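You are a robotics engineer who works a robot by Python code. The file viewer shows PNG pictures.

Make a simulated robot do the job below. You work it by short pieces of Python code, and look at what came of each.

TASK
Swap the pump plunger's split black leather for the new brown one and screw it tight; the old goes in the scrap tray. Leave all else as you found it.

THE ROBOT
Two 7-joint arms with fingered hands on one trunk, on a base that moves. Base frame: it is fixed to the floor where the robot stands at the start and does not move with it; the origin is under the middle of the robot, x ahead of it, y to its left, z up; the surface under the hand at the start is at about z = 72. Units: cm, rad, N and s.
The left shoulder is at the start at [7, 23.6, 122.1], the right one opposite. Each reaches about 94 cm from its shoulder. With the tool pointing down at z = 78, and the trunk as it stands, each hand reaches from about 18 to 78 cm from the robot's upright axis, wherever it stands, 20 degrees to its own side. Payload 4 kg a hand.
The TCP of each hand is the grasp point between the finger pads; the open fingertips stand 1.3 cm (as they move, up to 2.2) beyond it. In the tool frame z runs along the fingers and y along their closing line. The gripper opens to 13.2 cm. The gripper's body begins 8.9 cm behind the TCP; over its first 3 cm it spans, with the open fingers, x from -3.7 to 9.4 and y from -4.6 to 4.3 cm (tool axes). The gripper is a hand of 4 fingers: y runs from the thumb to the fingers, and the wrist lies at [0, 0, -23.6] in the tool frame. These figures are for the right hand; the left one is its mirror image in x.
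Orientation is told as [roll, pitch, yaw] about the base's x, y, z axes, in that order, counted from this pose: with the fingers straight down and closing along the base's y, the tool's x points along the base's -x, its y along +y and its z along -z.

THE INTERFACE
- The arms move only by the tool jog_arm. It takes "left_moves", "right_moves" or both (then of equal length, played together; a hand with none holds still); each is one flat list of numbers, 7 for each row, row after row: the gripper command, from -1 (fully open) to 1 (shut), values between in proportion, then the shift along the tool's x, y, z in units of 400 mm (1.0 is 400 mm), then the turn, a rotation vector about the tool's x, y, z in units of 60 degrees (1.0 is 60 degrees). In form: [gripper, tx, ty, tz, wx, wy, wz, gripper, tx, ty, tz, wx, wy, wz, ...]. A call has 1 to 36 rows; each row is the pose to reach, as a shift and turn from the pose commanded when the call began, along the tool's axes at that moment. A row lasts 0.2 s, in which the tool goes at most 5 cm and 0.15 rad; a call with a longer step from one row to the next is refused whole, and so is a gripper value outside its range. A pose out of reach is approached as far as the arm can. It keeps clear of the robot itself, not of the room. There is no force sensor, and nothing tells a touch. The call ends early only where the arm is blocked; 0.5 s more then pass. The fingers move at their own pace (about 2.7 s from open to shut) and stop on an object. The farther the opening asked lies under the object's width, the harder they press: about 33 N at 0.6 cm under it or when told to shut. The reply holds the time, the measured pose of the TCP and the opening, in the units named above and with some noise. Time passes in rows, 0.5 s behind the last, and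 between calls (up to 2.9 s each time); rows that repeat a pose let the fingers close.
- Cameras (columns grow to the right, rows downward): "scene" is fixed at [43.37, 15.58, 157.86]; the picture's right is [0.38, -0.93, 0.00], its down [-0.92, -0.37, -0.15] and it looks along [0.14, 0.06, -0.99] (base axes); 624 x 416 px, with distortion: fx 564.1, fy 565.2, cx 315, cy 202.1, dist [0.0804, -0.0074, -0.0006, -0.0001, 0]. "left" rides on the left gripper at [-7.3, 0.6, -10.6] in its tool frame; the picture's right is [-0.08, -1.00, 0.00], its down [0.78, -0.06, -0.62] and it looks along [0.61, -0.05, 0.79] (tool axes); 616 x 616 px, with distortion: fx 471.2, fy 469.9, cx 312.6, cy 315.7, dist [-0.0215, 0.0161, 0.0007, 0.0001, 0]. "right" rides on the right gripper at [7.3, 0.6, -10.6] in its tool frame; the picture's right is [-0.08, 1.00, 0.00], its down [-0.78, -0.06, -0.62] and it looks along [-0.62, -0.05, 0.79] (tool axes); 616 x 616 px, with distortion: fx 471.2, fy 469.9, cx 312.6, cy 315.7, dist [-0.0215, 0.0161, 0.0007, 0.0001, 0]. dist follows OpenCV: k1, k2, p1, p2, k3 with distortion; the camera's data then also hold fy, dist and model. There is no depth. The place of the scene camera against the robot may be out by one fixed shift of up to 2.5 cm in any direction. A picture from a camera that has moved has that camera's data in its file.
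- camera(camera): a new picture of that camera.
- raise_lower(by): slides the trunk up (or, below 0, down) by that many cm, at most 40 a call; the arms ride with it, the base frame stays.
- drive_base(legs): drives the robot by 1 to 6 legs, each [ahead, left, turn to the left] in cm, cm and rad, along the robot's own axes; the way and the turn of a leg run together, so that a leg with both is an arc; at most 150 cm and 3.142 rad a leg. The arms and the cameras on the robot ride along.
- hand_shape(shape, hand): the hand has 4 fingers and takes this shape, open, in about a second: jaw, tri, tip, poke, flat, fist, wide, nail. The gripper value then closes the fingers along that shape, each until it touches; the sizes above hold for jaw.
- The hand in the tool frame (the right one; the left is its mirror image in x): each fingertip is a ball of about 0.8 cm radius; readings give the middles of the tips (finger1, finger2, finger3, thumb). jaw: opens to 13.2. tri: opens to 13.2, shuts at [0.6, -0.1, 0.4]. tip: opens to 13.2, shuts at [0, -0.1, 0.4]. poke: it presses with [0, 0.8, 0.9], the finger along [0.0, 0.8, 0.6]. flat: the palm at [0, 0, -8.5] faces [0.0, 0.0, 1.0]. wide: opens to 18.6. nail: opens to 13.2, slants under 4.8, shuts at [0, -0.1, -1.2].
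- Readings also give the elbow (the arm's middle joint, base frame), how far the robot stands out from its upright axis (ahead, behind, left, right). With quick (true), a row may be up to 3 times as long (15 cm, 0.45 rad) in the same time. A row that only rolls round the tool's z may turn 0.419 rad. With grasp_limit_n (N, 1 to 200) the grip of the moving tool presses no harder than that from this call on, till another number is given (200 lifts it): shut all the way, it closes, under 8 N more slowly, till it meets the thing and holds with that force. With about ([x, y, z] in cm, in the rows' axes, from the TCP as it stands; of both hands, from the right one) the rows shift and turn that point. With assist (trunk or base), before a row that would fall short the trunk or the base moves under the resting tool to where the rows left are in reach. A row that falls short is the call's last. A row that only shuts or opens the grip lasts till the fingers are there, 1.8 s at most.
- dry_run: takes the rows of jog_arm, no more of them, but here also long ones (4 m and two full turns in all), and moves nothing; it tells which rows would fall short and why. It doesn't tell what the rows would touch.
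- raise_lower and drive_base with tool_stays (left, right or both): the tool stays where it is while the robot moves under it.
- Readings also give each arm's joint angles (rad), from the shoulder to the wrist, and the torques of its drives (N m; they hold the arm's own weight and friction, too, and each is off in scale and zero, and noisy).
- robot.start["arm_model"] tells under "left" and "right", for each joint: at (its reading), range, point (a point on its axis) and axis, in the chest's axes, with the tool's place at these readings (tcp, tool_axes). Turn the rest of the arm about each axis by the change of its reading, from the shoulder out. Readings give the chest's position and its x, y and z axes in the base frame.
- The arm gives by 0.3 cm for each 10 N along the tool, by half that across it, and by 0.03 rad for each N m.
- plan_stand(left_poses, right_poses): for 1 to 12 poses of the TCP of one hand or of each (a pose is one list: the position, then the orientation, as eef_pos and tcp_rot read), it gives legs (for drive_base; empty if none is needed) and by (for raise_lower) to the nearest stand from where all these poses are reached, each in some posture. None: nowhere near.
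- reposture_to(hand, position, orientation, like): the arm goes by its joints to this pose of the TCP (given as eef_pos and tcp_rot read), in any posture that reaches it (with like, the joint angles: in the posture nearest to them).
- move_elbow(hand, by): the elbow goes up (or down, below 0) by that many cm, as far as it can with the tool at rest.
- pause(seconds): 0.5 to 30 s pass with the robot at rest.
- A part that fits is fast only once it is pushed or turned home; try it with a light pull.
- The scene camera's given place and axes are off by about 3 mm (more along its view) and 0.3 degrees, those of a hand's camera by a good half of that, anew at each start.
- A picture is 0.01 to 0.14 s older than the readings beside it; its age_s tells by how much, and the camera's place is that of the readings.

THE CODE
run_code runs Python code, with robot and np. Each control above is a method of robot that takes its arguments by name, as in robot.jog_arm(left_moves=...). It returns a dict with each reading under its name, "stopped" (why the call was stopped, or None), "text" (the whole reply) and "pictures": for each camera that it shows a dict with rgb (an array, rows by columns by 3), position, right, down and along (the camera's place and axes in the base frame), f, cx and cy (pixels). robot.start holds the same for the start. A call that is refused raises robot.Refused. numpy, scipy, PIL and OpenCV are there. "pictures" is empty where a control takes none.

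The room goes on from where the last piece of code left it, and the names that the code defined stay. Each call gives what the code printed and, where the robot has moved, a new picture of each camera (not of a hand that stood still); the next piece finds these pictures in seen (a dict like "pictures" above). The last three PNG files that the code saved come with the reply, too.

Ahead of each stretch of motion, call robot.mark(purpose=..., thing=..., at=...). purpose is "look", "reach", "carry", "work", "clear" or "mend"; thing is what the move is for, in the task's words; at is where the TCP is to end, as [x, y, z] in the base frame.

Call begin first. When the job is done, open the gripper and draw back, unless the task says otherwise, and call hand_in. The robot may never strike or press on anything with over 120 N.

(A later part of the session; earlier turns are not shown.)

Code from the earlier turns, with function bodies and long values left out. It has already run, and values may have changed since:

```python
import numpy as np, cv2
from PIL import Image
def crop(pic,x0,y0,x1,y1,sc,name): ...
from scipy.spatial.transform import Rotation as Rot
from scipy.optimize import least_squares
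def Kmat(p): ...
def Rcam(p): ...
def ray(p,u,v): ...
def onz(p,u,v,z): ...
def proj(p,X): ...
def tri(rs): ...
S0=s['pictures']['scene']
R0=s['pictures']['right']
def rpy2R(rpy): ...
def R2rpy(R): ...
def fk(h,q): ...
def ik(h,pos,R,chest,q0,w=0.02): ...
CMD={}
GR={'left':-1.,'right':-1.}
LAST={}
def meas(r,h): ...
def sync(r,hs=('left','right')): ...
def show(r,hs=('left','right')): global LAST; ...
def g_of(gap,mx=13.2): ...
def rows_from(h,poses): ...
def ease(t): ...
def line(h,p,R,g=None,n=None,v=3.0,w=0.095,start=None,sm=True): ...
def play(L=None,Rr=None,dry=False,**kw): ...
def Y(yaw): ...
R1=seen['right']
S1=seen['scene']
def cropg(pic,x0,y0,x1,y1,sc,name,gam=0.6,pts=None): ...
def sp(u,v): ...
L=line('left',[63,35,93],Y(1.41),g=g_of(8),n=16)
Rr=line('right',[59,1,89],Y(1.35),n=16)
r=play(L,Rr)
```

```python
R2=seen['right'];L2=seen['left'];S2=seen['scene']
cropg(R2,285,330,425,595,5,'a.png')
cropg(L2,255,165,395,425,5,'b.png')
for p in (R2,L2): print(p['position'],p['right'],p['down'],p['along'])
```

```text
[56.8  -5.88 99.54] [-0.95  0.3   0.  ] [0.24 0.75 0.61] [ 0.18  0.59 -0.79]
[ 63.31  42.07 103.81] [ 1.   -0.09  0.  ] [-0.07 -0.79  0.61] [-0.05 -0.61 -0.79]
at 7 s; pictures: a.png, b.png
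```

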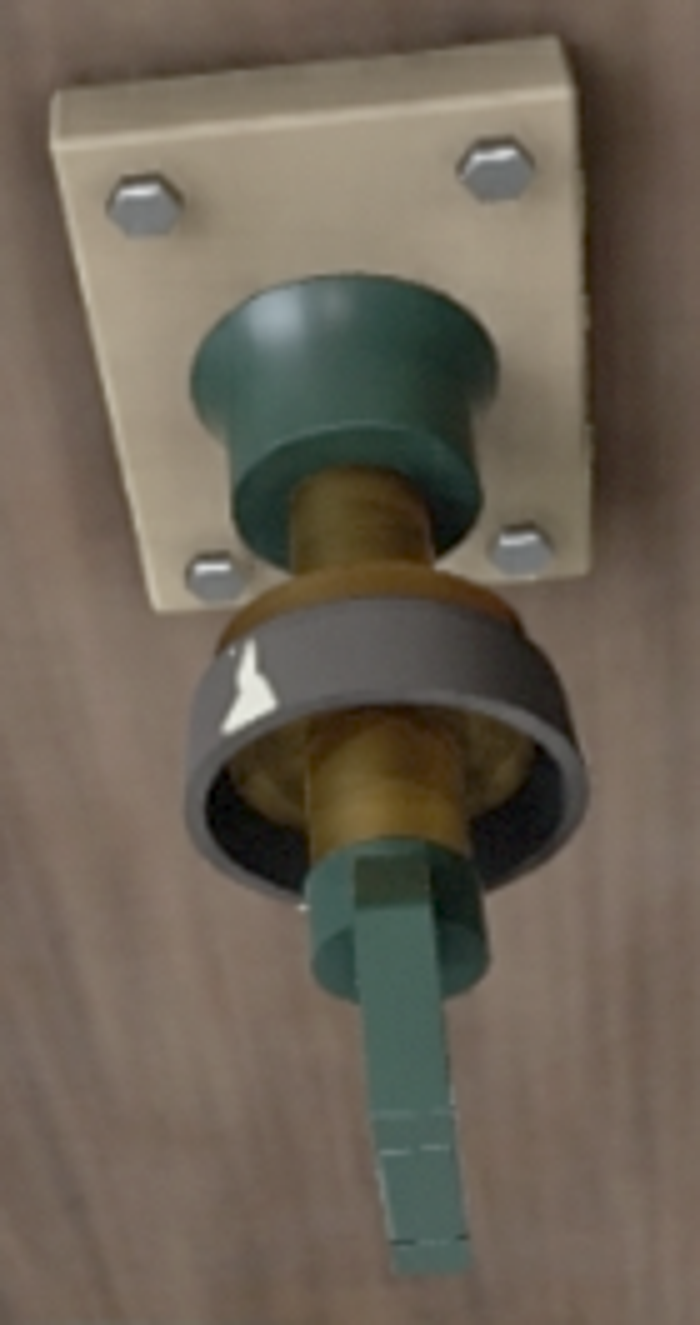

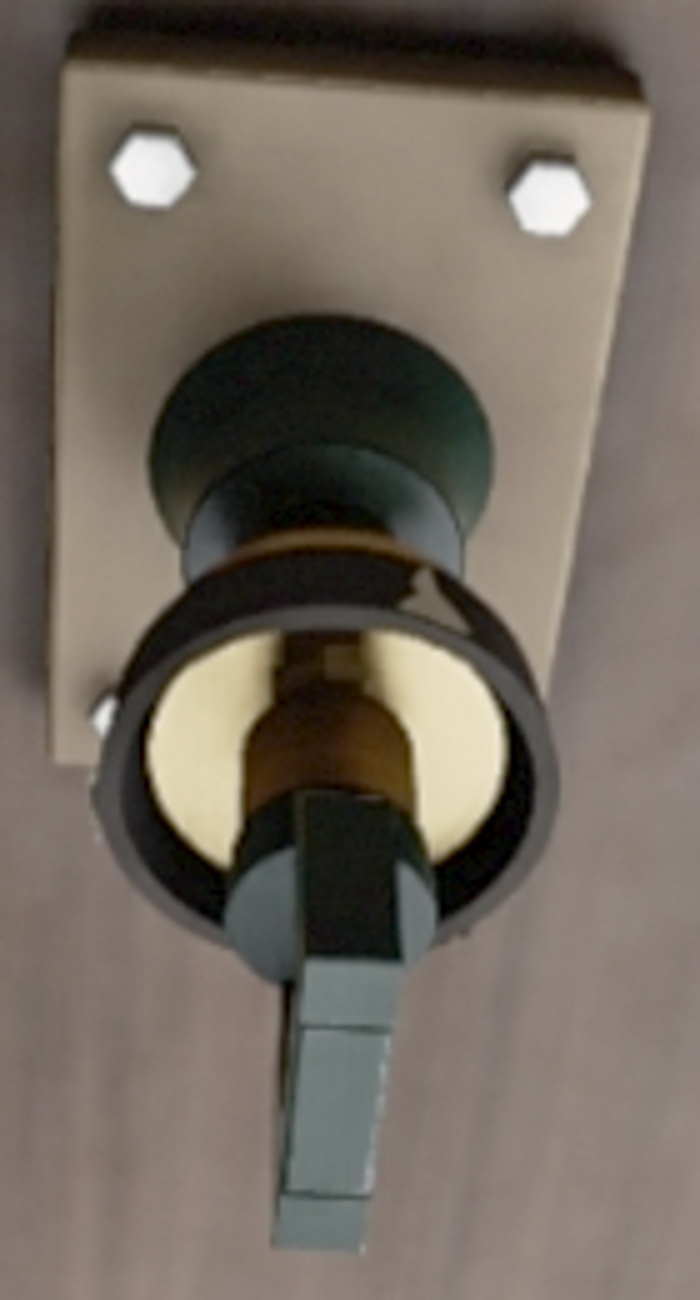

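```python
def cp(x0,y0,sc): return lambda u,v:(x0+u/sc-.5,y0+v/sc-.5)
r2=cp(285,330,5);l2=cp(255,165,5);r1=cp(460,60,7);s0=cp(250,100,8);s1=cp(275,110,15)
def T(*a): 
    X,e=tri([ray(p,*uv) for p,uv in a]);return X.round(2),np.round(e,2)
print('b1',T((R2,r2(216,578)),(L2,l2(549,198))))
print('b4',T((R2,r2(521,549)),(L2,l2(153,170))),T((R2,r2(521,549)),(L2,l2(153,170)),(R1,r1(848,103))))
print('b2',T((R2,r2(145,208)),(R1,(430,140))),'b3',T((R2,r2(496,172)),(R1,(449,60))))
print('eye -y end',T((R2,r2(412,1113)),(L2,l2(319,1248)),(R1,r1(568,782))))
print('eye -y line',T((R2,r2(415,1148)),(L2,l2(327,1195)),(R1,r1(693,790))))
print('eye +y line',T((R2,r2(430,1241)),(L2,l2(345,1027))))
print('eye +y end',T((R2,r2(430,1271)),(L2,l2(352,960))))
print('leather hole',T((R0,(284.75,252.6)),(R1,(68,40)),(L2,(283,481.5))))
cropg(R1,405,30,480,165,8,'a.png')
cropg(L2,250,455,320,515,10,'b.png')
cropg(R1,5,0,115,100,8,'c.png')
```

```text
b1 (array([65.79, 27.95, 73.48]), array([0.05, 0.05]))
b4 (array([60.41, 28.83, 73.46]), array([0.06, 0.06])) (array([60.27, 28.84, 73.39]), array([0.21, 0.08, 0.28]))
b2 (array([64.05, 18.62, 73.51]), array([0.23, 0.23])) b3 (array([58.69, 19.56, 73.45]), array([0.28, 0.28]))
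eye -y end (array([61.82, 21.58, 86.37]), array([0.18, 0.08, 0.26]))
eye -y line (array([61.97, 22.48, 86.37]), array([0.2 , 0.1 , 0.29]))
eye +y line (array([62.5 , 24.98, 86.42]), array([0.06, 0.06]))
eye +y end (array([62.67, 25.88, 86.4 ]), array([0.1, 0.1]))
leather hole (array([55.46, -6.72, 72.22]), array([0.21, 0.18, 0.21]))
at 7 s; pictures: a.png, b.png, c.png
```

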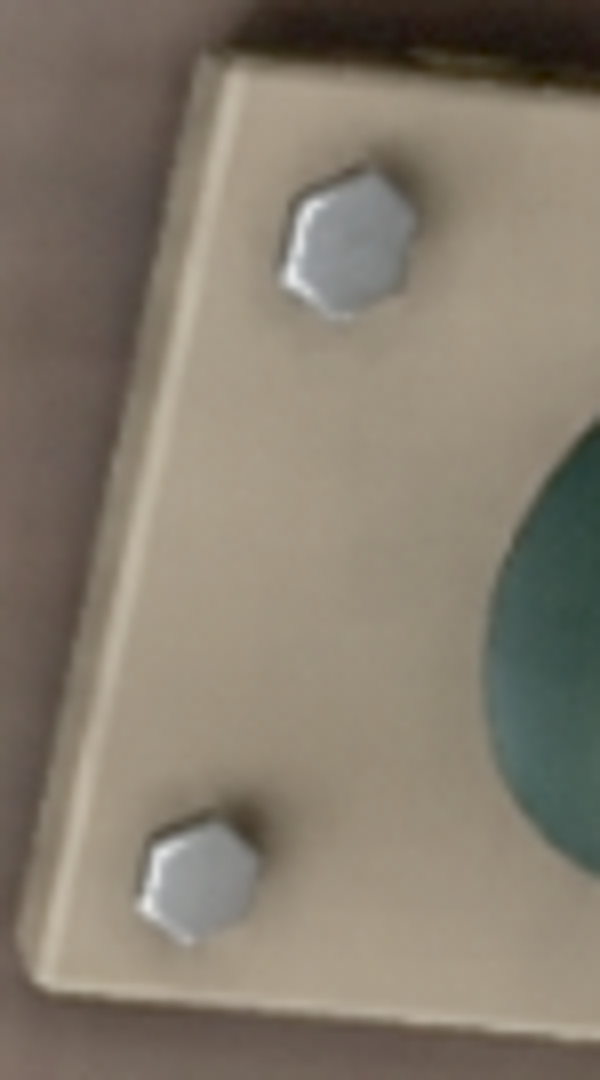

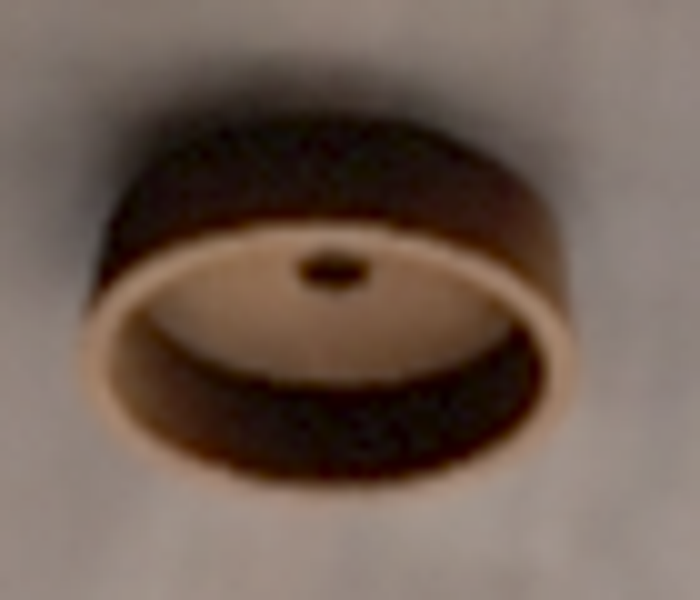

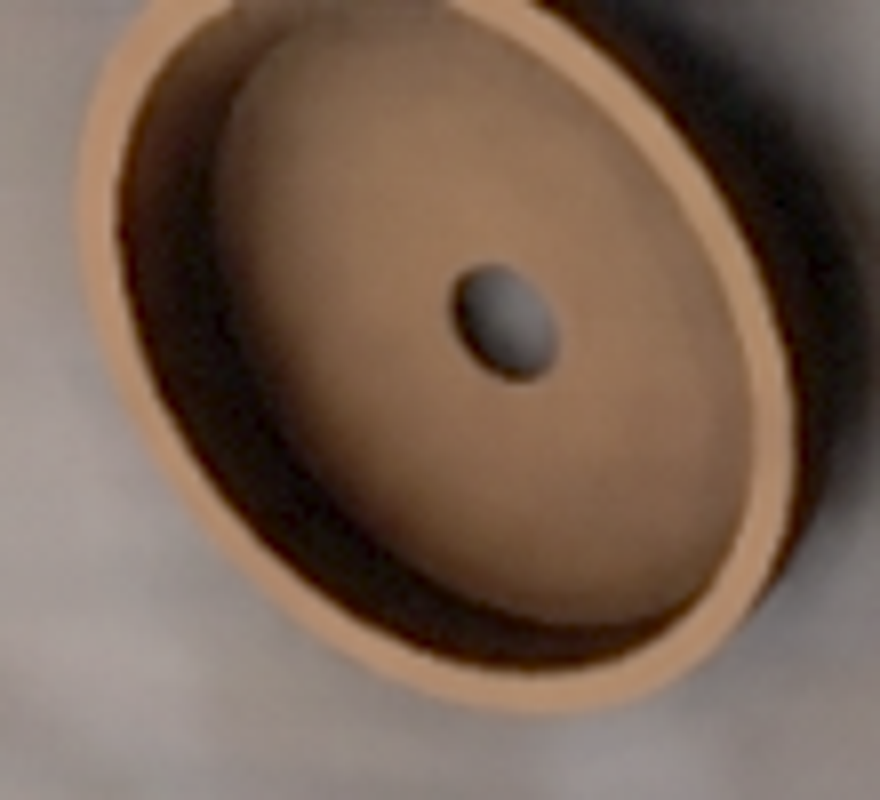

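```python
AX=np.array([62.24,23.73])
def circ(c,r,z,n=90): 
    t=np.linspace(0,2*np.pi,n,endpoint=False);return np.c_[c[0]+r*np.cos(t),c[1]+r*np.sin(t),np.full(n,z)]
def fitc(obs,x0,fix=None):
    # obs: list of (pic,uv); circle level; returns cx,cy,z,r
    rs=[ray(p,*uv) for p,uv in obs]
    def f(x):
        c=x[:2] if fix is None else fix
        return [np.linalg.norm((o+d*(x[2]-o[2])/d[2])[:2]-c)-x[3] for o,d in rs]+[1e-3*(x[0]-x0[0]),1e-3*(x[1]-x0[1])]
    r=least_squares(f,x0);return r.x.round(2),np.abs(r.fun).max().round(2)
def O(p,c,pts): return [(p,c(*q)) for q in pts]
print('rim out',fitc(O(R2,r2,[(385,690),(185,810),(590,790),(240,880),(540,865),(250,720)])+O(L2,l2,[(330,603),(95,790),(558,770),(170,915),(490,905),(160,660)]),[62.2,23.7,81,2.8]))
print('rim in',fitc(O(R2,r2,[(385,710),(206,808),(567,790),(260,870),(520,855)])+O(L2,l2,[(330,628),(120,785),(533,770),(185,895),(475,885)]),[62.2,23.7,81,2.5]))
print('disc',fitc(O(L2,l2,[(147,750),(507,745),(200,850),(450,850),(175,680),(480,680)])+O(R2,r2,[(235,780),(290,822),(490,805),(530,760)]),[62.2,23.7,80,2.3]))
print('hub top',fitc(O(L2,l2,[(224,915),(438,910),(285,850),(280,983),(400,860)])+O(R2,r2,[(312,965),(492,955),(350,1000),(445,997),(350,920),(440,914)]),[62.2,23.7,84,1.2]))
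print('hub bottom',fitc(O(L2,l2,[(290,795),(250,815),(410,812),(235,850)])+O(R2,r2,[(390,837),(320,855),(470,850),(305,885)]),[62.2,23.7,83,1.2],fix=AX))
print('boss bottom',fitc(O(L2,l2,[(330,682),(247,745),(410,742),(275,700),(385,700)]),[62.2,23.7,80,1.1],fix=AX))
print('cup bottom',fitc(O(L2,l2,[(330,547),(190,590),(470,590)])+O(R2,r2,[(385,597),(210,665),(540,650),(280,612),(480,610)]),[62.2,23.7,79,2.8],fix=AX))
print('plate',fitc(O(L2,l2,[(330,527),(225,560),(430,560)])+O(R2,r2,[(370,560),(222,630),(520,615),(290,575),(450,572)]),[62.2,23.7,79,2.4],fix=AX))
print('socket base',fitc(O(L2,l2,[(322,314),(150,460),(494,455),(200,355),(445,355)])+O(R2,r2,[(345,274),(191,378),(498,370),(235,303),(455,300)]),[62.2,23.7,73,2.7]))
c_=cp(240,215,8);d_=cp(5,0,8);e_=cp(250,455,10)
print('new rim',fitc(O(R0,c_,[(360,137),(103,350),(618,375),(365,580),(170,200),(560,240),(170,505),(560,510)])+O(L2,e_,[(330,218),(82,360),(580,370),(330,500)]),[55.3,-6.6,74,2.8]))
print('new rim R1',fitc(O(R1,d_,[(75,220),(795,430),(540,715),(200,530),(700,200),(110,50)]),[55.3,-6.6,74,2.8]))
print('hole',[onz(R1,*d_(*q),72.2) for q in [(447,305),(560,340),(490,262),(520,383)]])
print('table', T((R2,r2(57,93)),(S0,s0(842,412))),onz(R2,*r2(57,93),72),onz(R2,*r2(557,36),72),onz(R2,*r2(53,147),73.1),onz(R2,*r2(578,87),73.1),onz(L2,*l2(66,62),73.1),onz(L2,*l2(650,107),73.1))
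for nm,uv in dict(endlow=r2(397,906),hubj=r2(392,857)).items():
    o,d=ray(R2,*uv);print(nm,[(o+d*(z-o[2])/d[2]).round(2) for z in (82,83,84,85)])
```

```text
rim out (array([62.3 , 23.81, 81.06,  2.84]), np.float64(0.1))
rim in (array([62.3 , 23.83, 81.08,  2.47]), np.float64(0.16))
disc (array([62.28, 23.69, 80.23,  2.25]), np.float64(0.12))
hub top (array([62.31, 23.73, 83.38,  1.22]), np.float64(0.1))
hub bottom (array([62.2 , 23.7 , 82.33,  1.23]), np.float64(0.14))
boss bottom (array([62.2 , 23.7 , 80.07,  1.04]), np.float64(0.03))
cup bottom (array([62.2 , 23.7 , 79.58,  2.7 ]), np.float64(0.17))
plate (array([62.2 , 23.7 , 78.75,  2.39]), np.float64(0.15))
socket base (array([62.35, 23.79, 73.23,  2.57]), np.float64(0.09))
new rim (array([55.51, -6.56, 73.52,  2.88]), np.float64(0.21))
new rim R1 (array([ 51.87,  10.31, 109.02,   0.06]), np.float64(0.02))
hole [array([55.17, -7.35, 72.2 ]), array([55.51, -6.47, 72.2 ]), array([54.89, -6.85, 72.2 ]), array([55.81, -6.95, 72.2 ])]
table (array([65.34, 17.72, 71.5 ]), array([0.1, 0.1])) [65.29 17.31 72.  ] [57.59 18.51 72.  ] [65.36 17.42 73.1 ] [57.45 18.63 73.1 ] [59.34 30.33 73.1 ] [67.17 29.   73.1 ]
endlow [array([62.55, 24.83, 82.  ]), array([62.22, 23.08, 83.  ]), array([61.89, 21.33, 84.  ]), array([61.56, 19.57, 85.  ])]
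hubj [array([62.32, 23.57, 82.  ]), array([62.  , 21.89, 83.  ]), array([61.69, 20.21, 84.  ]), array([61.37, 18.53, 85.  ])]
at 7 s; pictures: none, as the robot has not moved
```

```python
for p,a,b in ((L2,l2(319,1248),l2(352,960)),(R2,r2(412,1113),r2(430,1271)),(S1,s1(677,420),s1(255,168))):
    A=onz(p,*a,86.4);B=onz(p,*b,86.4);print(A,B,(A+B)/2,np.arctan2(*(B-A)[1::-1]),np.linalg.norm(B-A))
print('width',np.linalg.norm(onz(L2,*l2(302,958),86.4)-onz(L2,*l2(403,962),86.4)))
for i in range(5):
    r=robot.camera(camera='left');print(r.get('time_s'),r.get('left_eef_pos'),r.get('left_tcp_rot'),r.get('right_eef_pos'),r.get('chest position'),r['pictures']['left']['position'],r['pictures']['left']['along'].round(4).tolist())
print(r['text'])
```

```text
[61.89 21.55 86.4 ] [62.57 25.91 86.4 ] [62.23 23.73 86.4 ] 1.4163696486124506 4.407433383481121
[62.01 21.64 86.4 ] [62.77 25.88 86.4 ] [62.39 23.76 86.4 ] 1.393242048635025 4.306465800566455
[61.43 22.25 86.4 ] [62.13 26.5  86.4 ] [61.78 24.37 86.4 ] 1.407011234560025 4.306545487191193
width 1.017396242578078
None None None None None [ 63.31  42.07 103.81] [-0.0511, -0.6123, -0.7889]
None None None None None [ 63.31  42.07 103.81] [-0.0511, -0.6123, -0.7889]
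None None None None None [ 63.31  42.07 103.81] [-0.0511, -0.6123, -0.7889]
None None None None None [ 63.31  42.07 103.81] [-0.0511, -0.6123, -0.7889]
None None None None None [ 63.31  42.07 103.81] [-0.0511, -0.6123, -0.7889]
taken
at 7 s; pictures: none, as the robot has not moved
```

```python
sync(LAST)
def bez(h,ctrl,R=None,g=None,n=10,start=None):
    p0,R0_,g0=start if start is not None else (*CMD[h],GR[h])
    R=R0_ if R is None else R;g=g0 if g is None else g
    rv=Rot.from_matrix(R0_.T@R).as_rotvec();out=[]
    for i in range(n):
        e=ease((i+1)/n);P=[p0]+[np.array(c,float) for c in ctrl]
        while len(P)>1: P=[a*(1-e)+b*e for a,b in zip(P,P[1:])]
        out.append((P[0],R0_@Rot.from_rotvec(rv*e).as_matrix(),g))
    return out
robot.mark(purpose='reach',thing='nut of the pump plunger',at=[62.2,23.75,86.2])
r=play(bez('left',[[62.2,23.75,93],[62.2,23.75,88.3]],Y(1.405),g=g_of(3.6),n=8))
```

```text
t 8.7 stopped None base [18.41, 12.67, 0.001] chest [18.6, 13.01, 121.95]
left [62.2, 23.69, 88.35] [-0.001, -0.004, 1.408] gap 3.6 q [1.862, 0.461, -1.998, 2.056, -1.196, 0.093, -0.18] tau [18.76, -1.48, 6.62, -1.12, -0.24, 0.1, -0.15]
at 9 s; pictures: scene, left
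```

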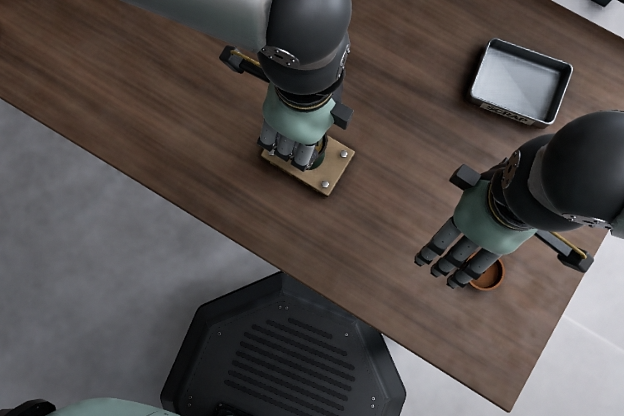

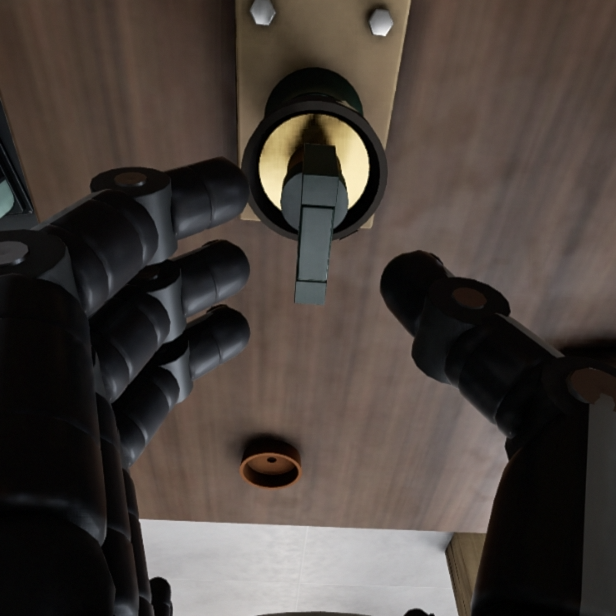

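```python
L3=seen['left'];R3=robot.camera(camera='right')['pictures']['right']
def tips(r,h):
    p,R=meas(r,h);return np.array([p+R@np.array(t) for t in r[h+'_fingertips']])
print(tips(LAST,'left'),LAST['left_fingertips'])
cropg(L3,180,60,460,360,4,'a.png',pts=np.r_[tips(LAST,'left'),circ(AX,2.84,81.06),circ(AX,1.22,83.38,30)])
cropg(R3,270,420,470,616,5,'b.png',pts=np.r_[tips(LAST,'left'),circ(AX,2.84,81.06)])
print(R3['position'],R2['position'])
```

```text
[[60.02 26.37 87.88]
 [59.65 24.07 87.84]
 [59.3  21.83 87.83]
 [65.   23.28 87.95]] [[-2.29, 2.59, 0.48], [0.04, 2.58, 0.51], [2.31, 2.56, 0.51], [-0.05, -2.83, 0.4]]
[56.84 -5.9  99.54] [56.8  -5.88 99.54]
at 9 s; pictures: a.png, b.png
```

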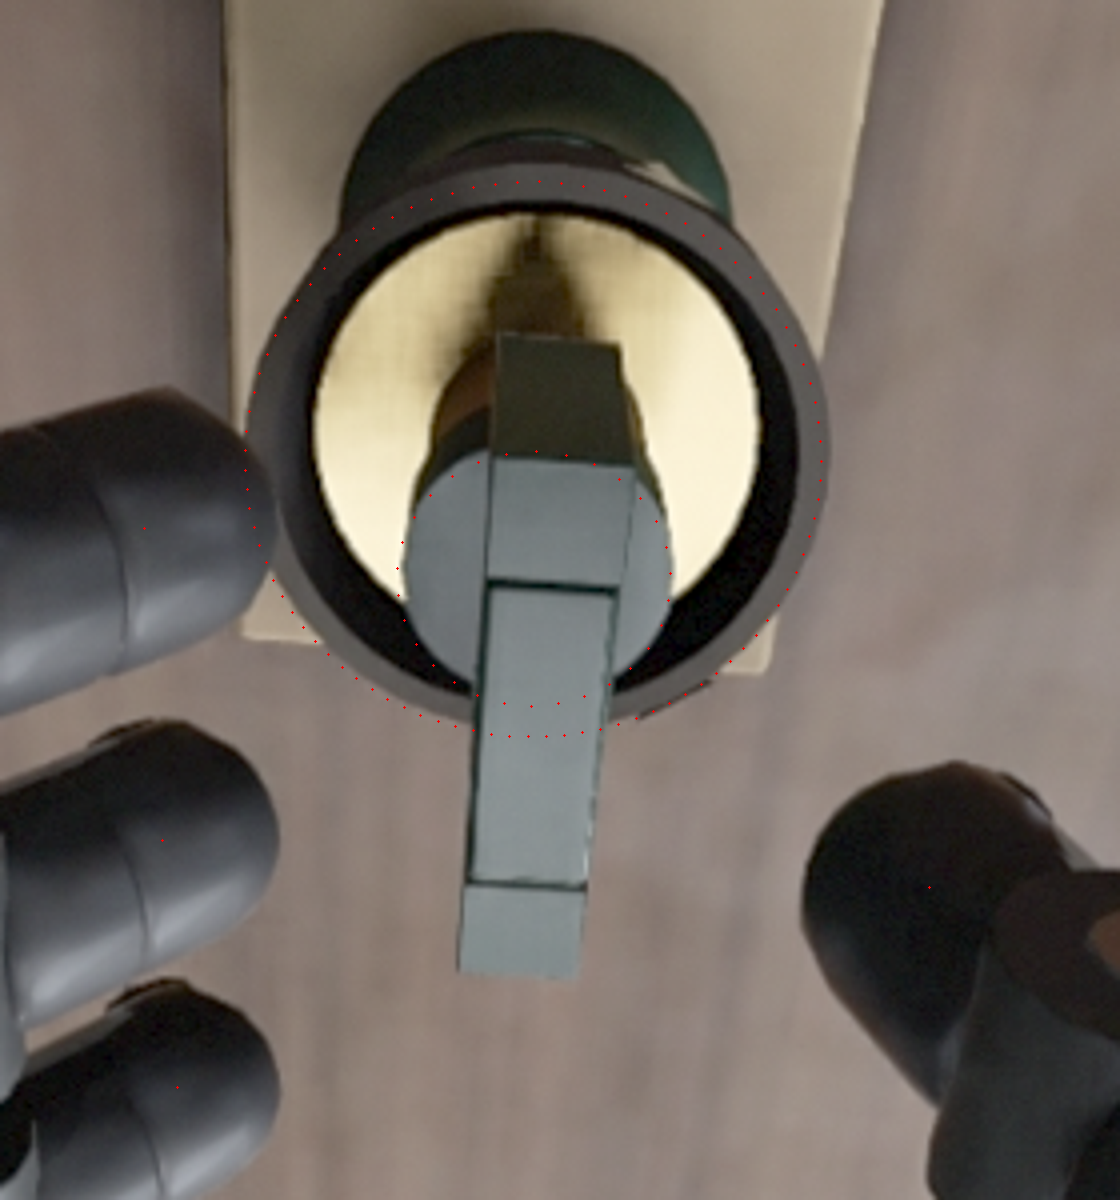

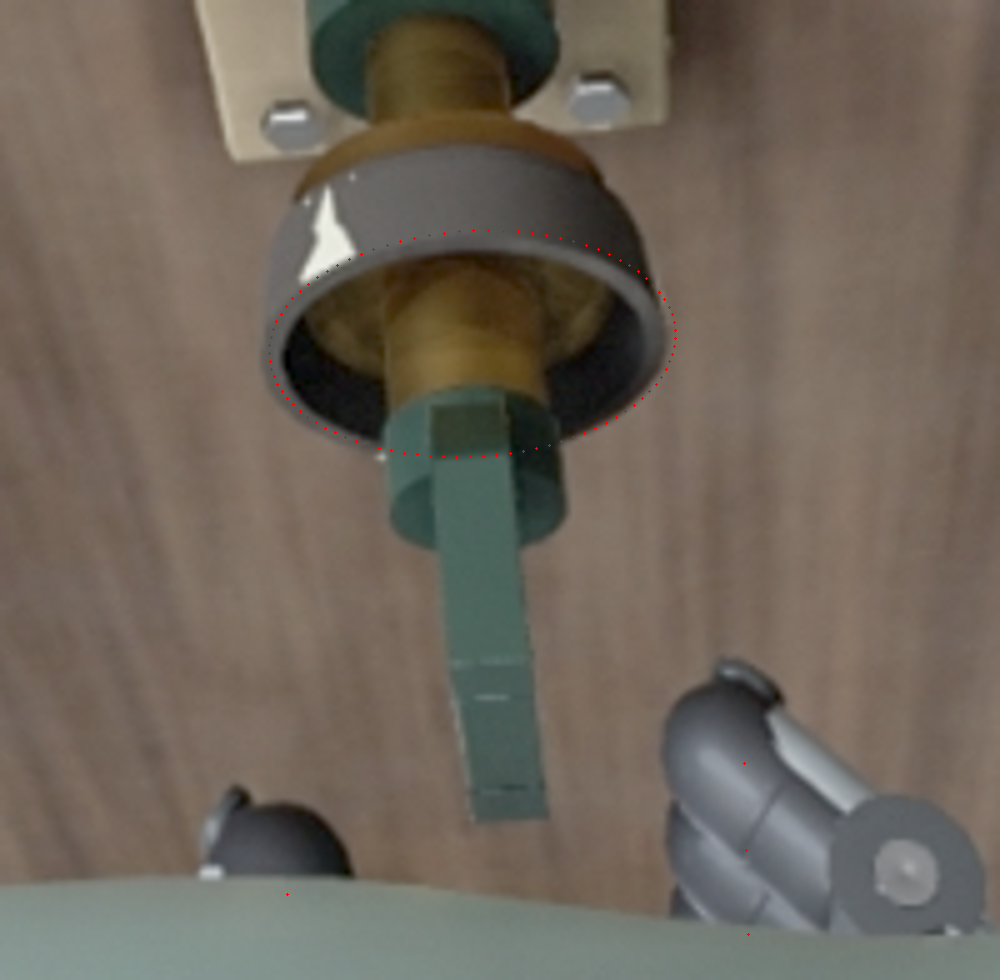

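```python
l3=cp(180,60,4)
P=np.array([onz(L3,*l3(*q),86.4) for q in [(492,456),(635,466),(460,970),(578,978)]]);print(P,P.mean(0))
print(T((L3,l3(563,461)),(L2,l2(352,960))),T((L3,l3(519,974)),(L2,l2(319,1248))))
print(T((L3,l3(563,461)),(R2,r2(430,1271))),T((L3,l3(519,974)),(R2,r2(412,1113))))
print(fitc(O(L3,l3,[(540,162),(245,450),(830,450),(450,718),(640,715),(330,240),(745,235),(300,622),(770,625)]),[62.2,23.7,81,2.8]))
for z in (80.8,81.06,81.3): 
    P=np.array([onz(L3,*l3(*q),z) for q in [(540,162),(245,450),(830,450),(450,718),(640,715),(330,240),(745,235),(300,622),(770,625)]])
    r_=least_squares(lambda x:np.linalg.norm(P[:,:2]-x[:2],axis=1)-x[2],[62,24,3]);print(z,r_.x)
```

```text
[[62.15 26.08 86.4 ]
 [63.13 25.93 86.4 ]
 [61.45 21.72 86.4 ]
 [62.42 21.55 86.4 ]] [62.29 23.82 86.4 ]
(array([62.61, 26.08, 86.59]), array([0.03, 0.03])) (array([61.93, 21.77, 86.59]), array([0.02, 0.02]))
(array([62.71, 25.98, 86.36]), array([0.08, 0.08])) (array([61.97, 21.63, 86.4 ]), array([0.04, 0.04]))
(array([62.82, 30.84, 98.91,  0.02]), np.float64(0.01))
80.8 [62.29 23.74  2.95]
81.06 [62.3  23.84  2.91]
81.3 [62.3  23.94  2.87]
at 9 s; pictures: none, as the robot has not moved
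```

```python
AX=np.array([62.3,23.8])
sync(LAST,['left'])
P=line('left',[62.22,23.82,86.22],Y(1.41),n=4,g=g_of(2.4))
P+=[(P[-1][0],P[-1][1],1.0)]*2
r=play(P);print(r['left_fingertips'])
R4=robot.camera(camera='right')['pictures']['right']
cropg(R4,270,420,470,616,5,'b.png',pts=tips(LAST,'left'))
```

```text
t 11.4 stopped None base [18.41, 12.67, 0.001] chest [18.6, 13.01, 121.94]
left [62.24, 23.93, 86.04] [0.001, 0.006, 1.407] gap 0.82 q [1.815, 0.464, -2.021, 2.037, -1.168, 0.045, -0.204] tau [20.52, -1.44, 8.31, -1.49, -0.38, -0.15, -0.11]
[[-2.31, 0.93, 0.45], [-0.01, 0.94, 0.47], [2.3, 0.98, 0.47], [-0.06, -1.14, 0.18]]
at 11 s; pictures: scene, left, b.png
```

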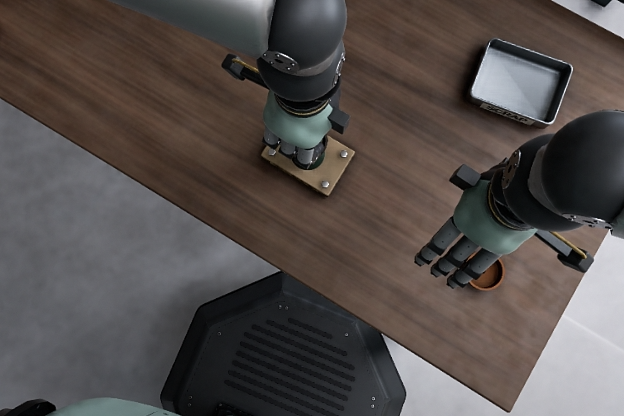

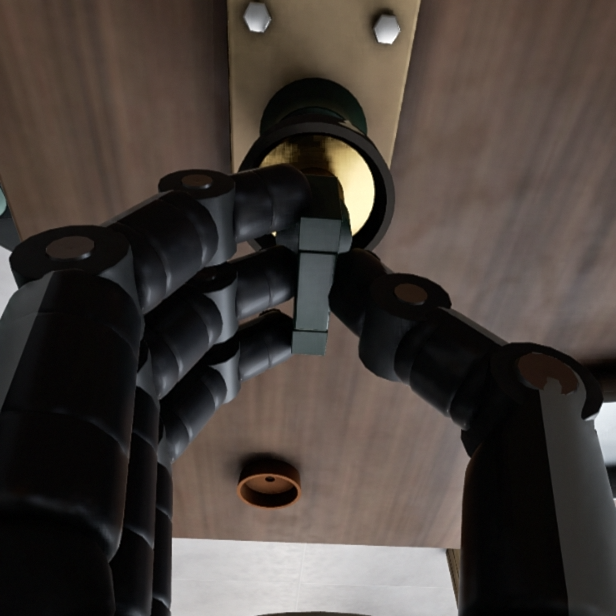

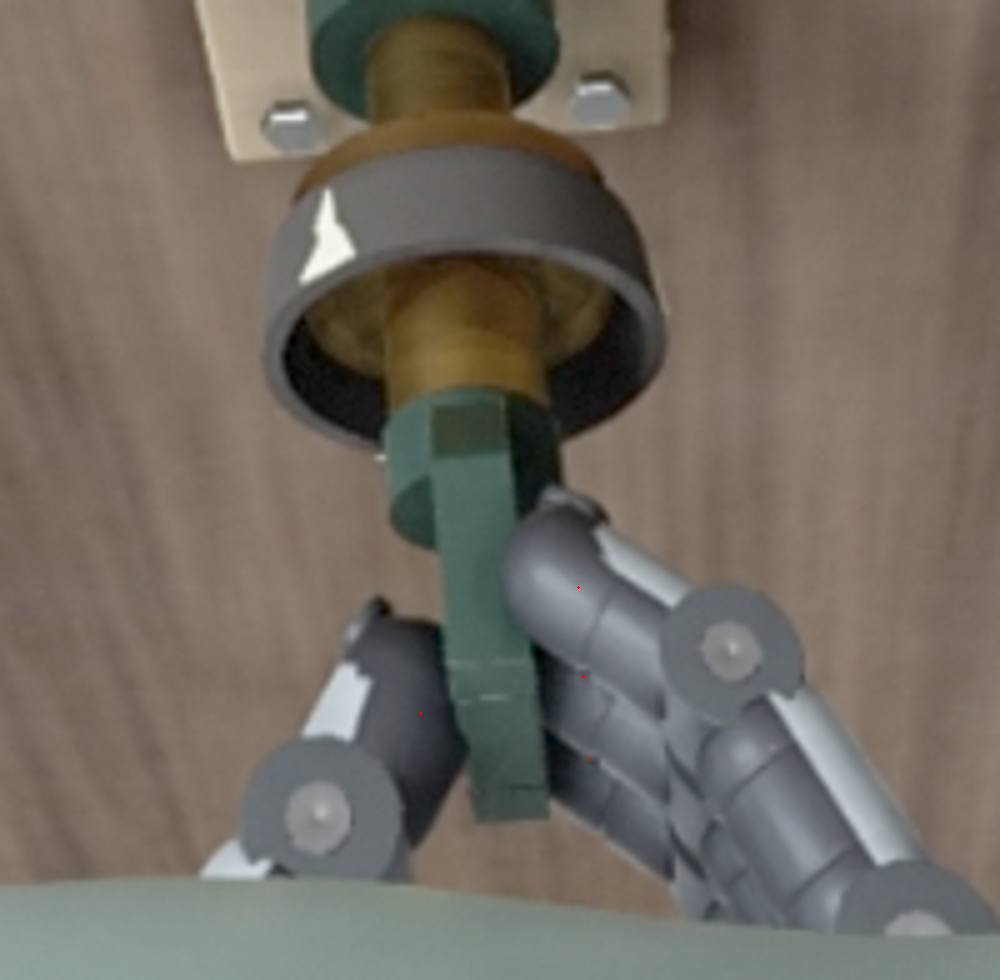

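```python
def turn(h,ang,n,dz=0.,g=None,off=(0,-0.1,0),start=None,sm=True):
    p0,R0_,g0=start if start is not None else (*CMD[h],GR[h])
    g=g0 if g is None else g;off=np.array(off,float);c=p0+R0_@off;out=[]
    for i in range(n):
        t=(i+1)/n;e=(0.5*t+0.5*ease(t)) if sm else t
        R=Rot.from_rotvec([0,0,ang*e]).as_matrix()@R0_
        out.append((c-R@off+[0,0,dz*e],R,g))
    return out
robot.mark(purpose='work',thing='nut of the pump plunger (unscrew)',at=[62.3,23.8,86.3])
r=play(turn('left',0.7,7,dz=0.03));print(r['left_fingertips'])
R4=robot.camera(camera='right')['pictures']['right']
cropg(R4,270,420,470,616,5,'b.png',pts=tips(LAST,'left'))
```

```text
t 13.8 stopped None base [18.41, 12.67, 0.001] chest [18.63, 13.03, 121.98]
left [62.27, 23.92, 86.08] [0.002, 0.002, 2.107] gap 0.81 q [1.766, 0.48, -1.96, 2.028, -1.225, 0.026, 0.482] tau [22.41, -1.13, 9.22, -0.52, -0.23, 0.11, 0.0]
[[-2.31, 0.93, 0.45], [-0.01, 0.94, 0.47], [2.3, 0.98, 0.47], [-0.06, -1.14, 0.18]]
at 14 s; pictures: scene, left, b.png
```

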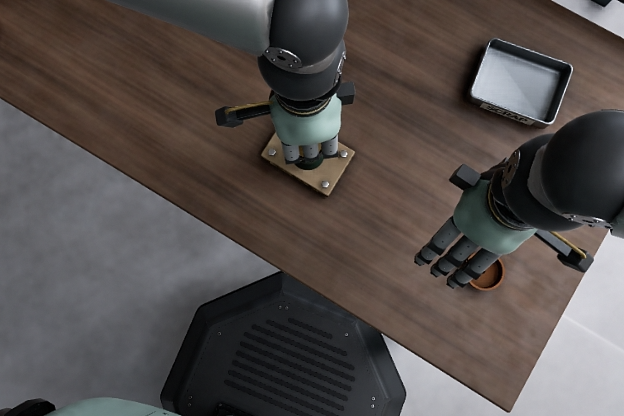

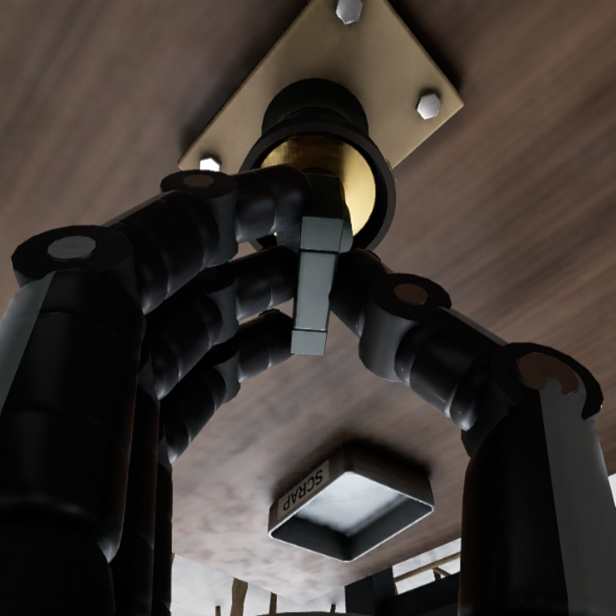

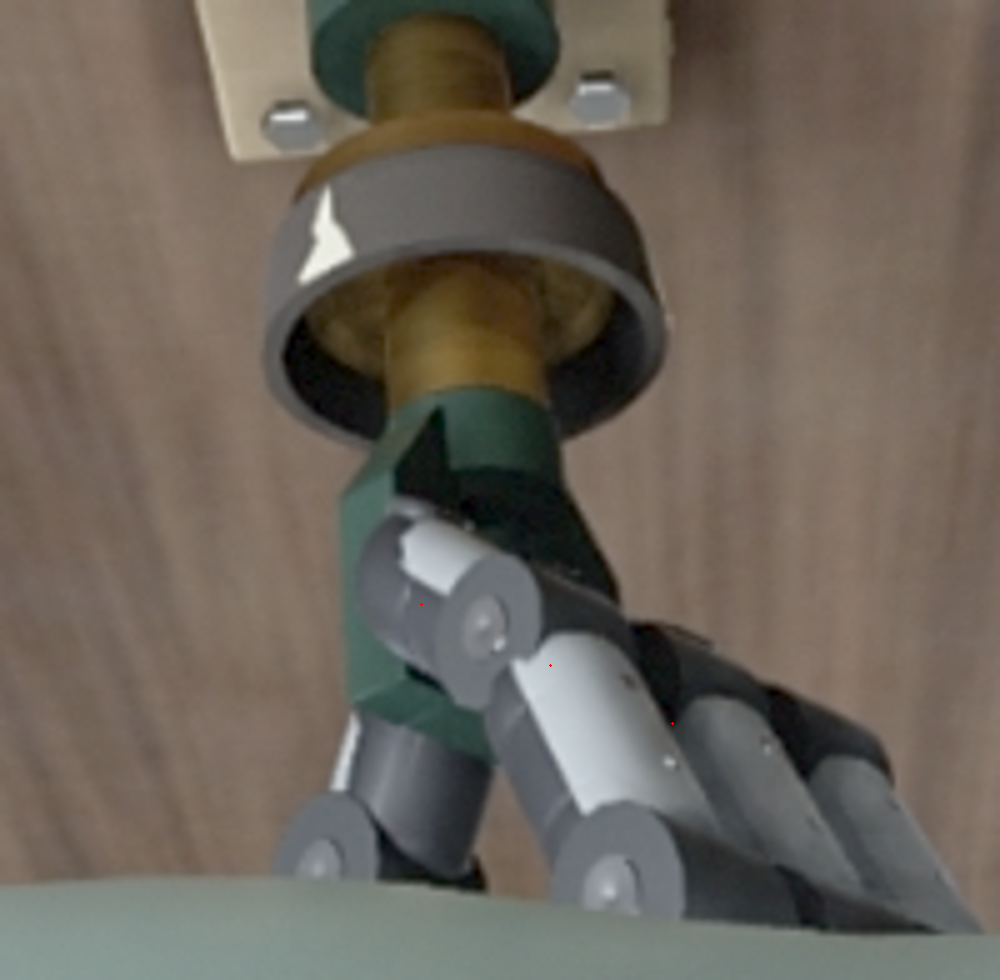

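```python
try:
    r=play(turn('left',np.pi-0.7,9,dz=0.15))
except robot.Refused as e:
    print('refused',e)
    r=play(turn('left',np.pi-0.7,21,dz=0.15))
print(r['left_fingertips'])
R5=robot.camera(camera='right')['pictures']['right']
cropg(R5,270,420,470,616,5,'b.png',pts=tips(LAST,'left'))
```

```text
t 16.0 stopped None base [18.41, 12.67, 0.001] chest [18.55, 13.02, 122.14]
left [62.26, 23.89, 86.14] [-0.003, -0.001, -1.733] gap 0.78 q [1.749, 0.483, -1.941, 2.021, -1.246, 0.019, 2.92] tau [23.06, -1.67, 10.78, -2.21, 0.33, -0.71, -0.04]
[[-2.33, 0.94, 0.49], [-0.01, 0.94, 0.47], [2.3, 0.98, 0.47], [-0.01, -1.18, 0.15]]
at 16 s; pictures: scene, left, b.png
```

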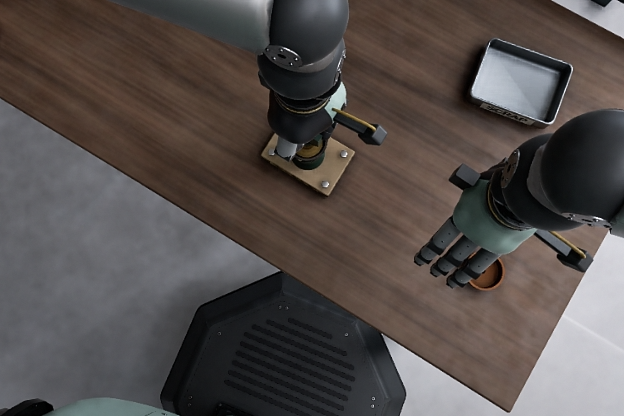

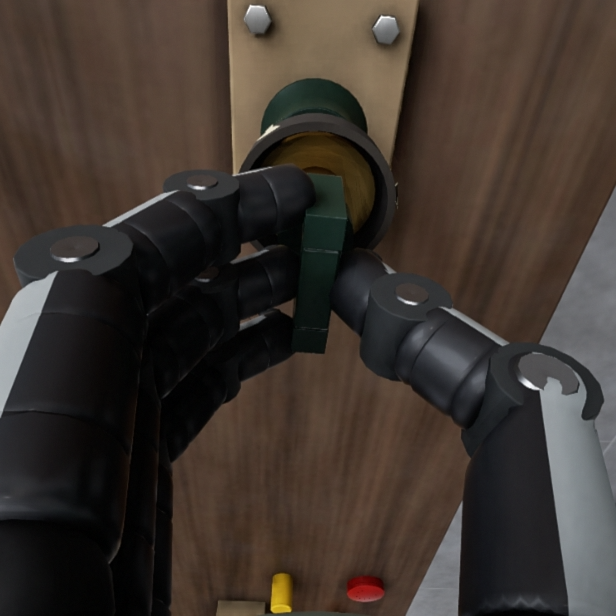

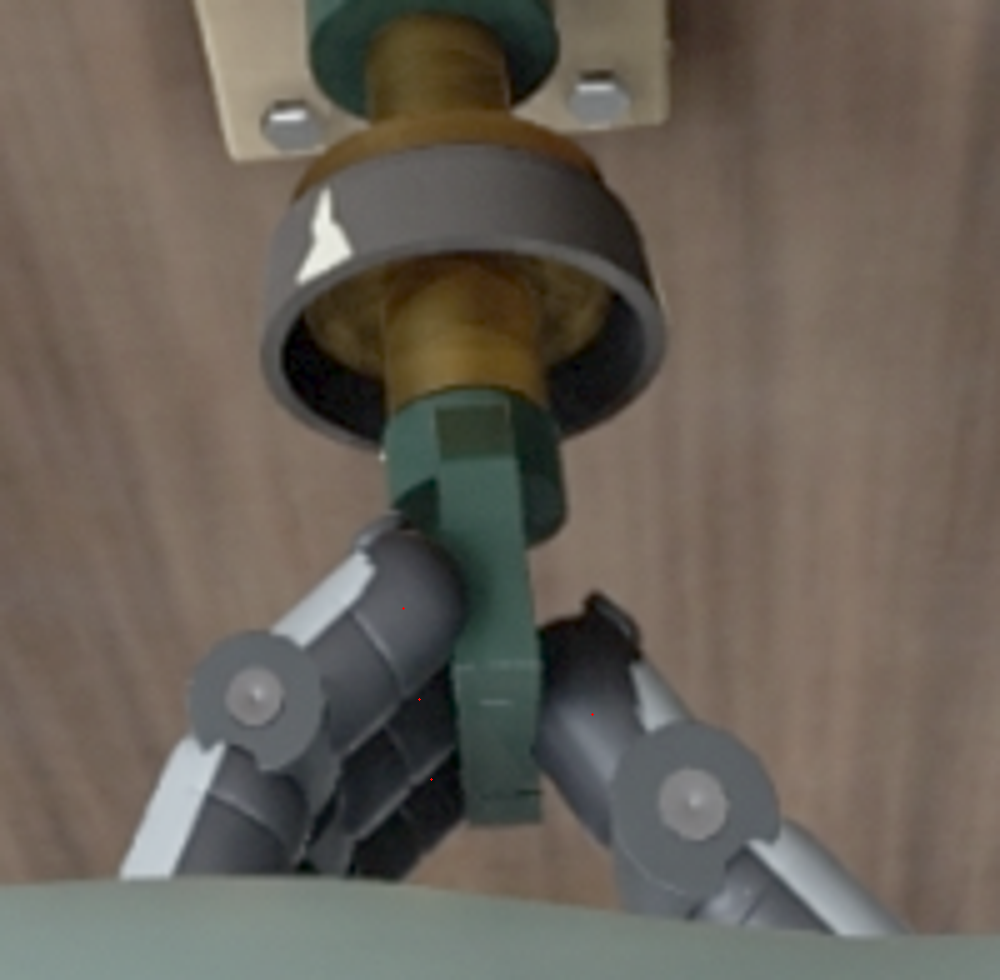

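```python
def rows_from(h,poses):
    p0,R0_=CMD[h];out=[];prev=np.zeros(3)
    for p,R,g in poses:
        rv=Rot.from_matrix(R0_.T@R).as_rotvec();a=np.linalg.norm(rv)
        if a>1e-6:
            alt=rv*(a-2*np.pi)/a
            if np.linalg.norm(alt-prev)<np.linalg.norm(rv-prev): rv=alt
        prev=rv
        out+= [float(g)]+list(R0_.T@(p-p0)/40)+list(rv/(np.pi/3))
    return [float(x) for x in out]
def cycle(sign,dz_back,dz_turn,ang=np.pi,n=10):
    p,R=CMD['left'];go=g_of(5.8)
    P=[(p,R,go)]
    P+=turn('left',-sign*np.pi,10,dz=dz_back,start=P[-1])
    P+=[(P[-1][0],P[-1][1],1.0)]
    P+=turn('left',sign*ang,n,dz=dz_turn,start=P[-1])
    return P
def lookR(name='b.png',box=(270,420,470,616),sc=5):
    p=robot.camera(camera='right')['pictures']['right'];cropg(p,*box,sc,name);return p
r=play(cycle(1,-0.11,0.18));print(CMD['left'][0],r['left_fingertips'])
R6=lookR()
```

```text
t 25.2 stopped None base [18.41, 12.67, 0.001] chest [18.53, 13.08, 121.86]
left [62.4, 24.0, 86.45] [0.001, 0.002, -1.729] gap 0.71 q [1.763, 0.483, -1.937, 2.03, -1.251, 0.026, 2.932] tau [20.44, -2.17, 9.12, -1.35, 0.47, -0.2, -0.08]
[62.42 23.79 86.47] [[-2.31, 0.77, 0.5], [0.02, 0.96, 0.47], [2.29, 1.16, 0.32], [-0.02, -1.16, 0.3]]
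at 25 s; pictures: scene, b.png
```

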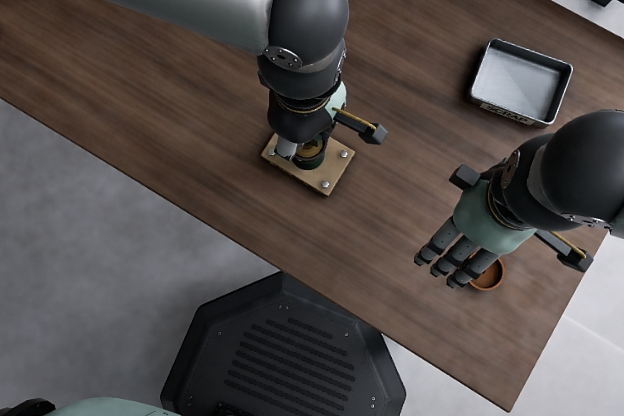

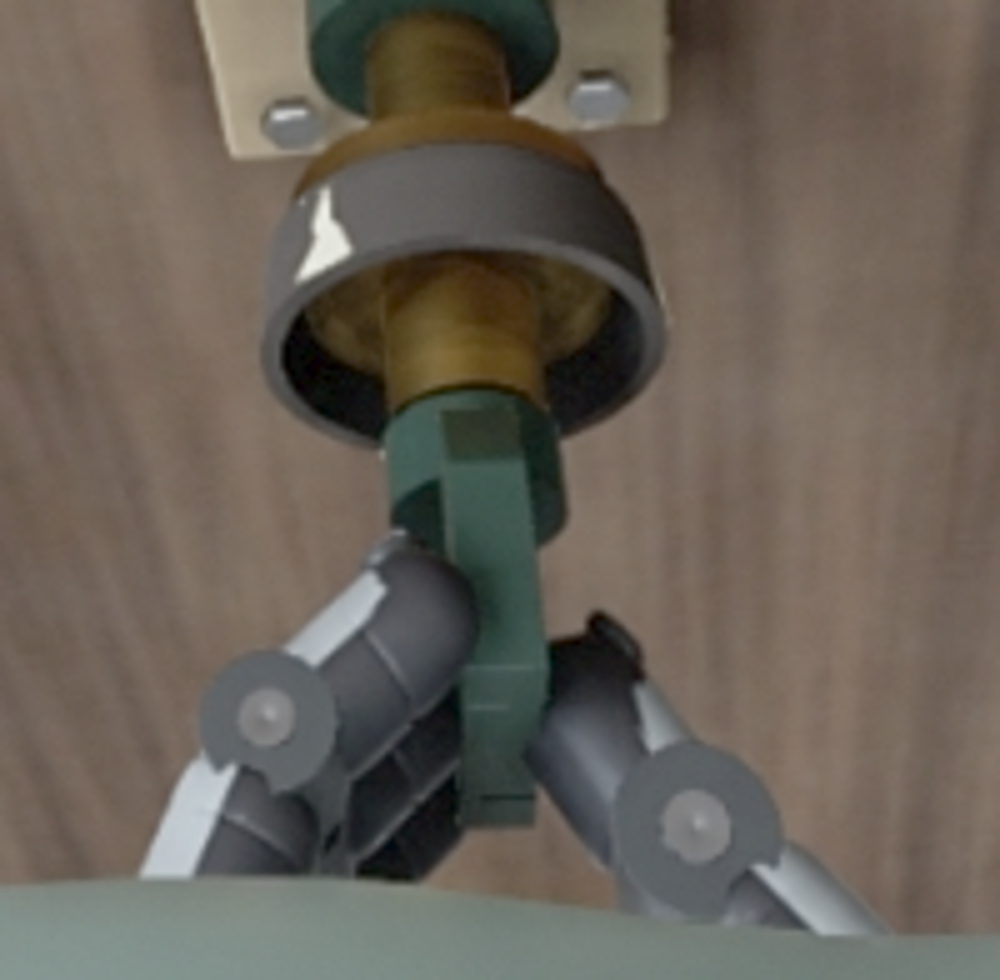

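```python
L6=robot.camera(camera='left')['pictures']['left']
cropg(L6,180,60,460,380,4,'a.png')
def prof(p,u0,u1,v0,v1): return p['rgb'][v0:v1,u0:u1].astype(float).mean(1)
for p in (R3,R5,R6):
    print(p['position'])
    print(prof(p,360,368,492,506)[:,0].round(),prof(p,360,368,492,506)[:,1].round())
    print(prof(p,366,374,578,592)[:,1].round(),prof(p,360,368,444,456)[:,0].round())
```

```text
[56.84 -5.9  99.54]
[66. 66. 63. 60. 53. 35. 27. 27. 24. 17. 16. 17. 17. 17.] [45. 45. 44. 43. 43. 36. 38. 40. 34. 24. 22. 23. 23. 23.]
[44. 40. 39. 39. 39. 39. 46. 52. 52. 52. 53. 53. 53. 52.] [50. 49. 48. 44. 40. 43. 44. 45. 48. 48. 48. 48.]
[56.68 -5.95 99.57]
[63. 63. 62. 58. 48. 22. 25. 25. 28. 20. 15. 16. 16. 16.] [42. 42. 41. 40. 35. 19. 32. 37. 39. 28. 22. 22. 22. 22.]
[23. 21. 25. 26. 26. 26. 28. 41. 54. 55. 55. 55. 54. 54.] [48. 46. 46. 42. 35. 44. 42. 44. 46. 46. 46. 46.]
[56.68 -5.95 99.58]
[62. 62. 61. 59. 33. 10. 17. 23. 23. 24. 15. 14. 15. 16.] [42. 42. 42. 42. 22.  7. 22. 34. 34. 32. 20. 19. 19. 20.]
[23. 12. 21. 23. 23. 23. 23. 34. 51. 54. 54. 54. 53. 52.] [46. 45. 43. 40. 34. 42. 42. 44. 46. 46. 46. 46.]
at 25 s; pictures: a.png
```

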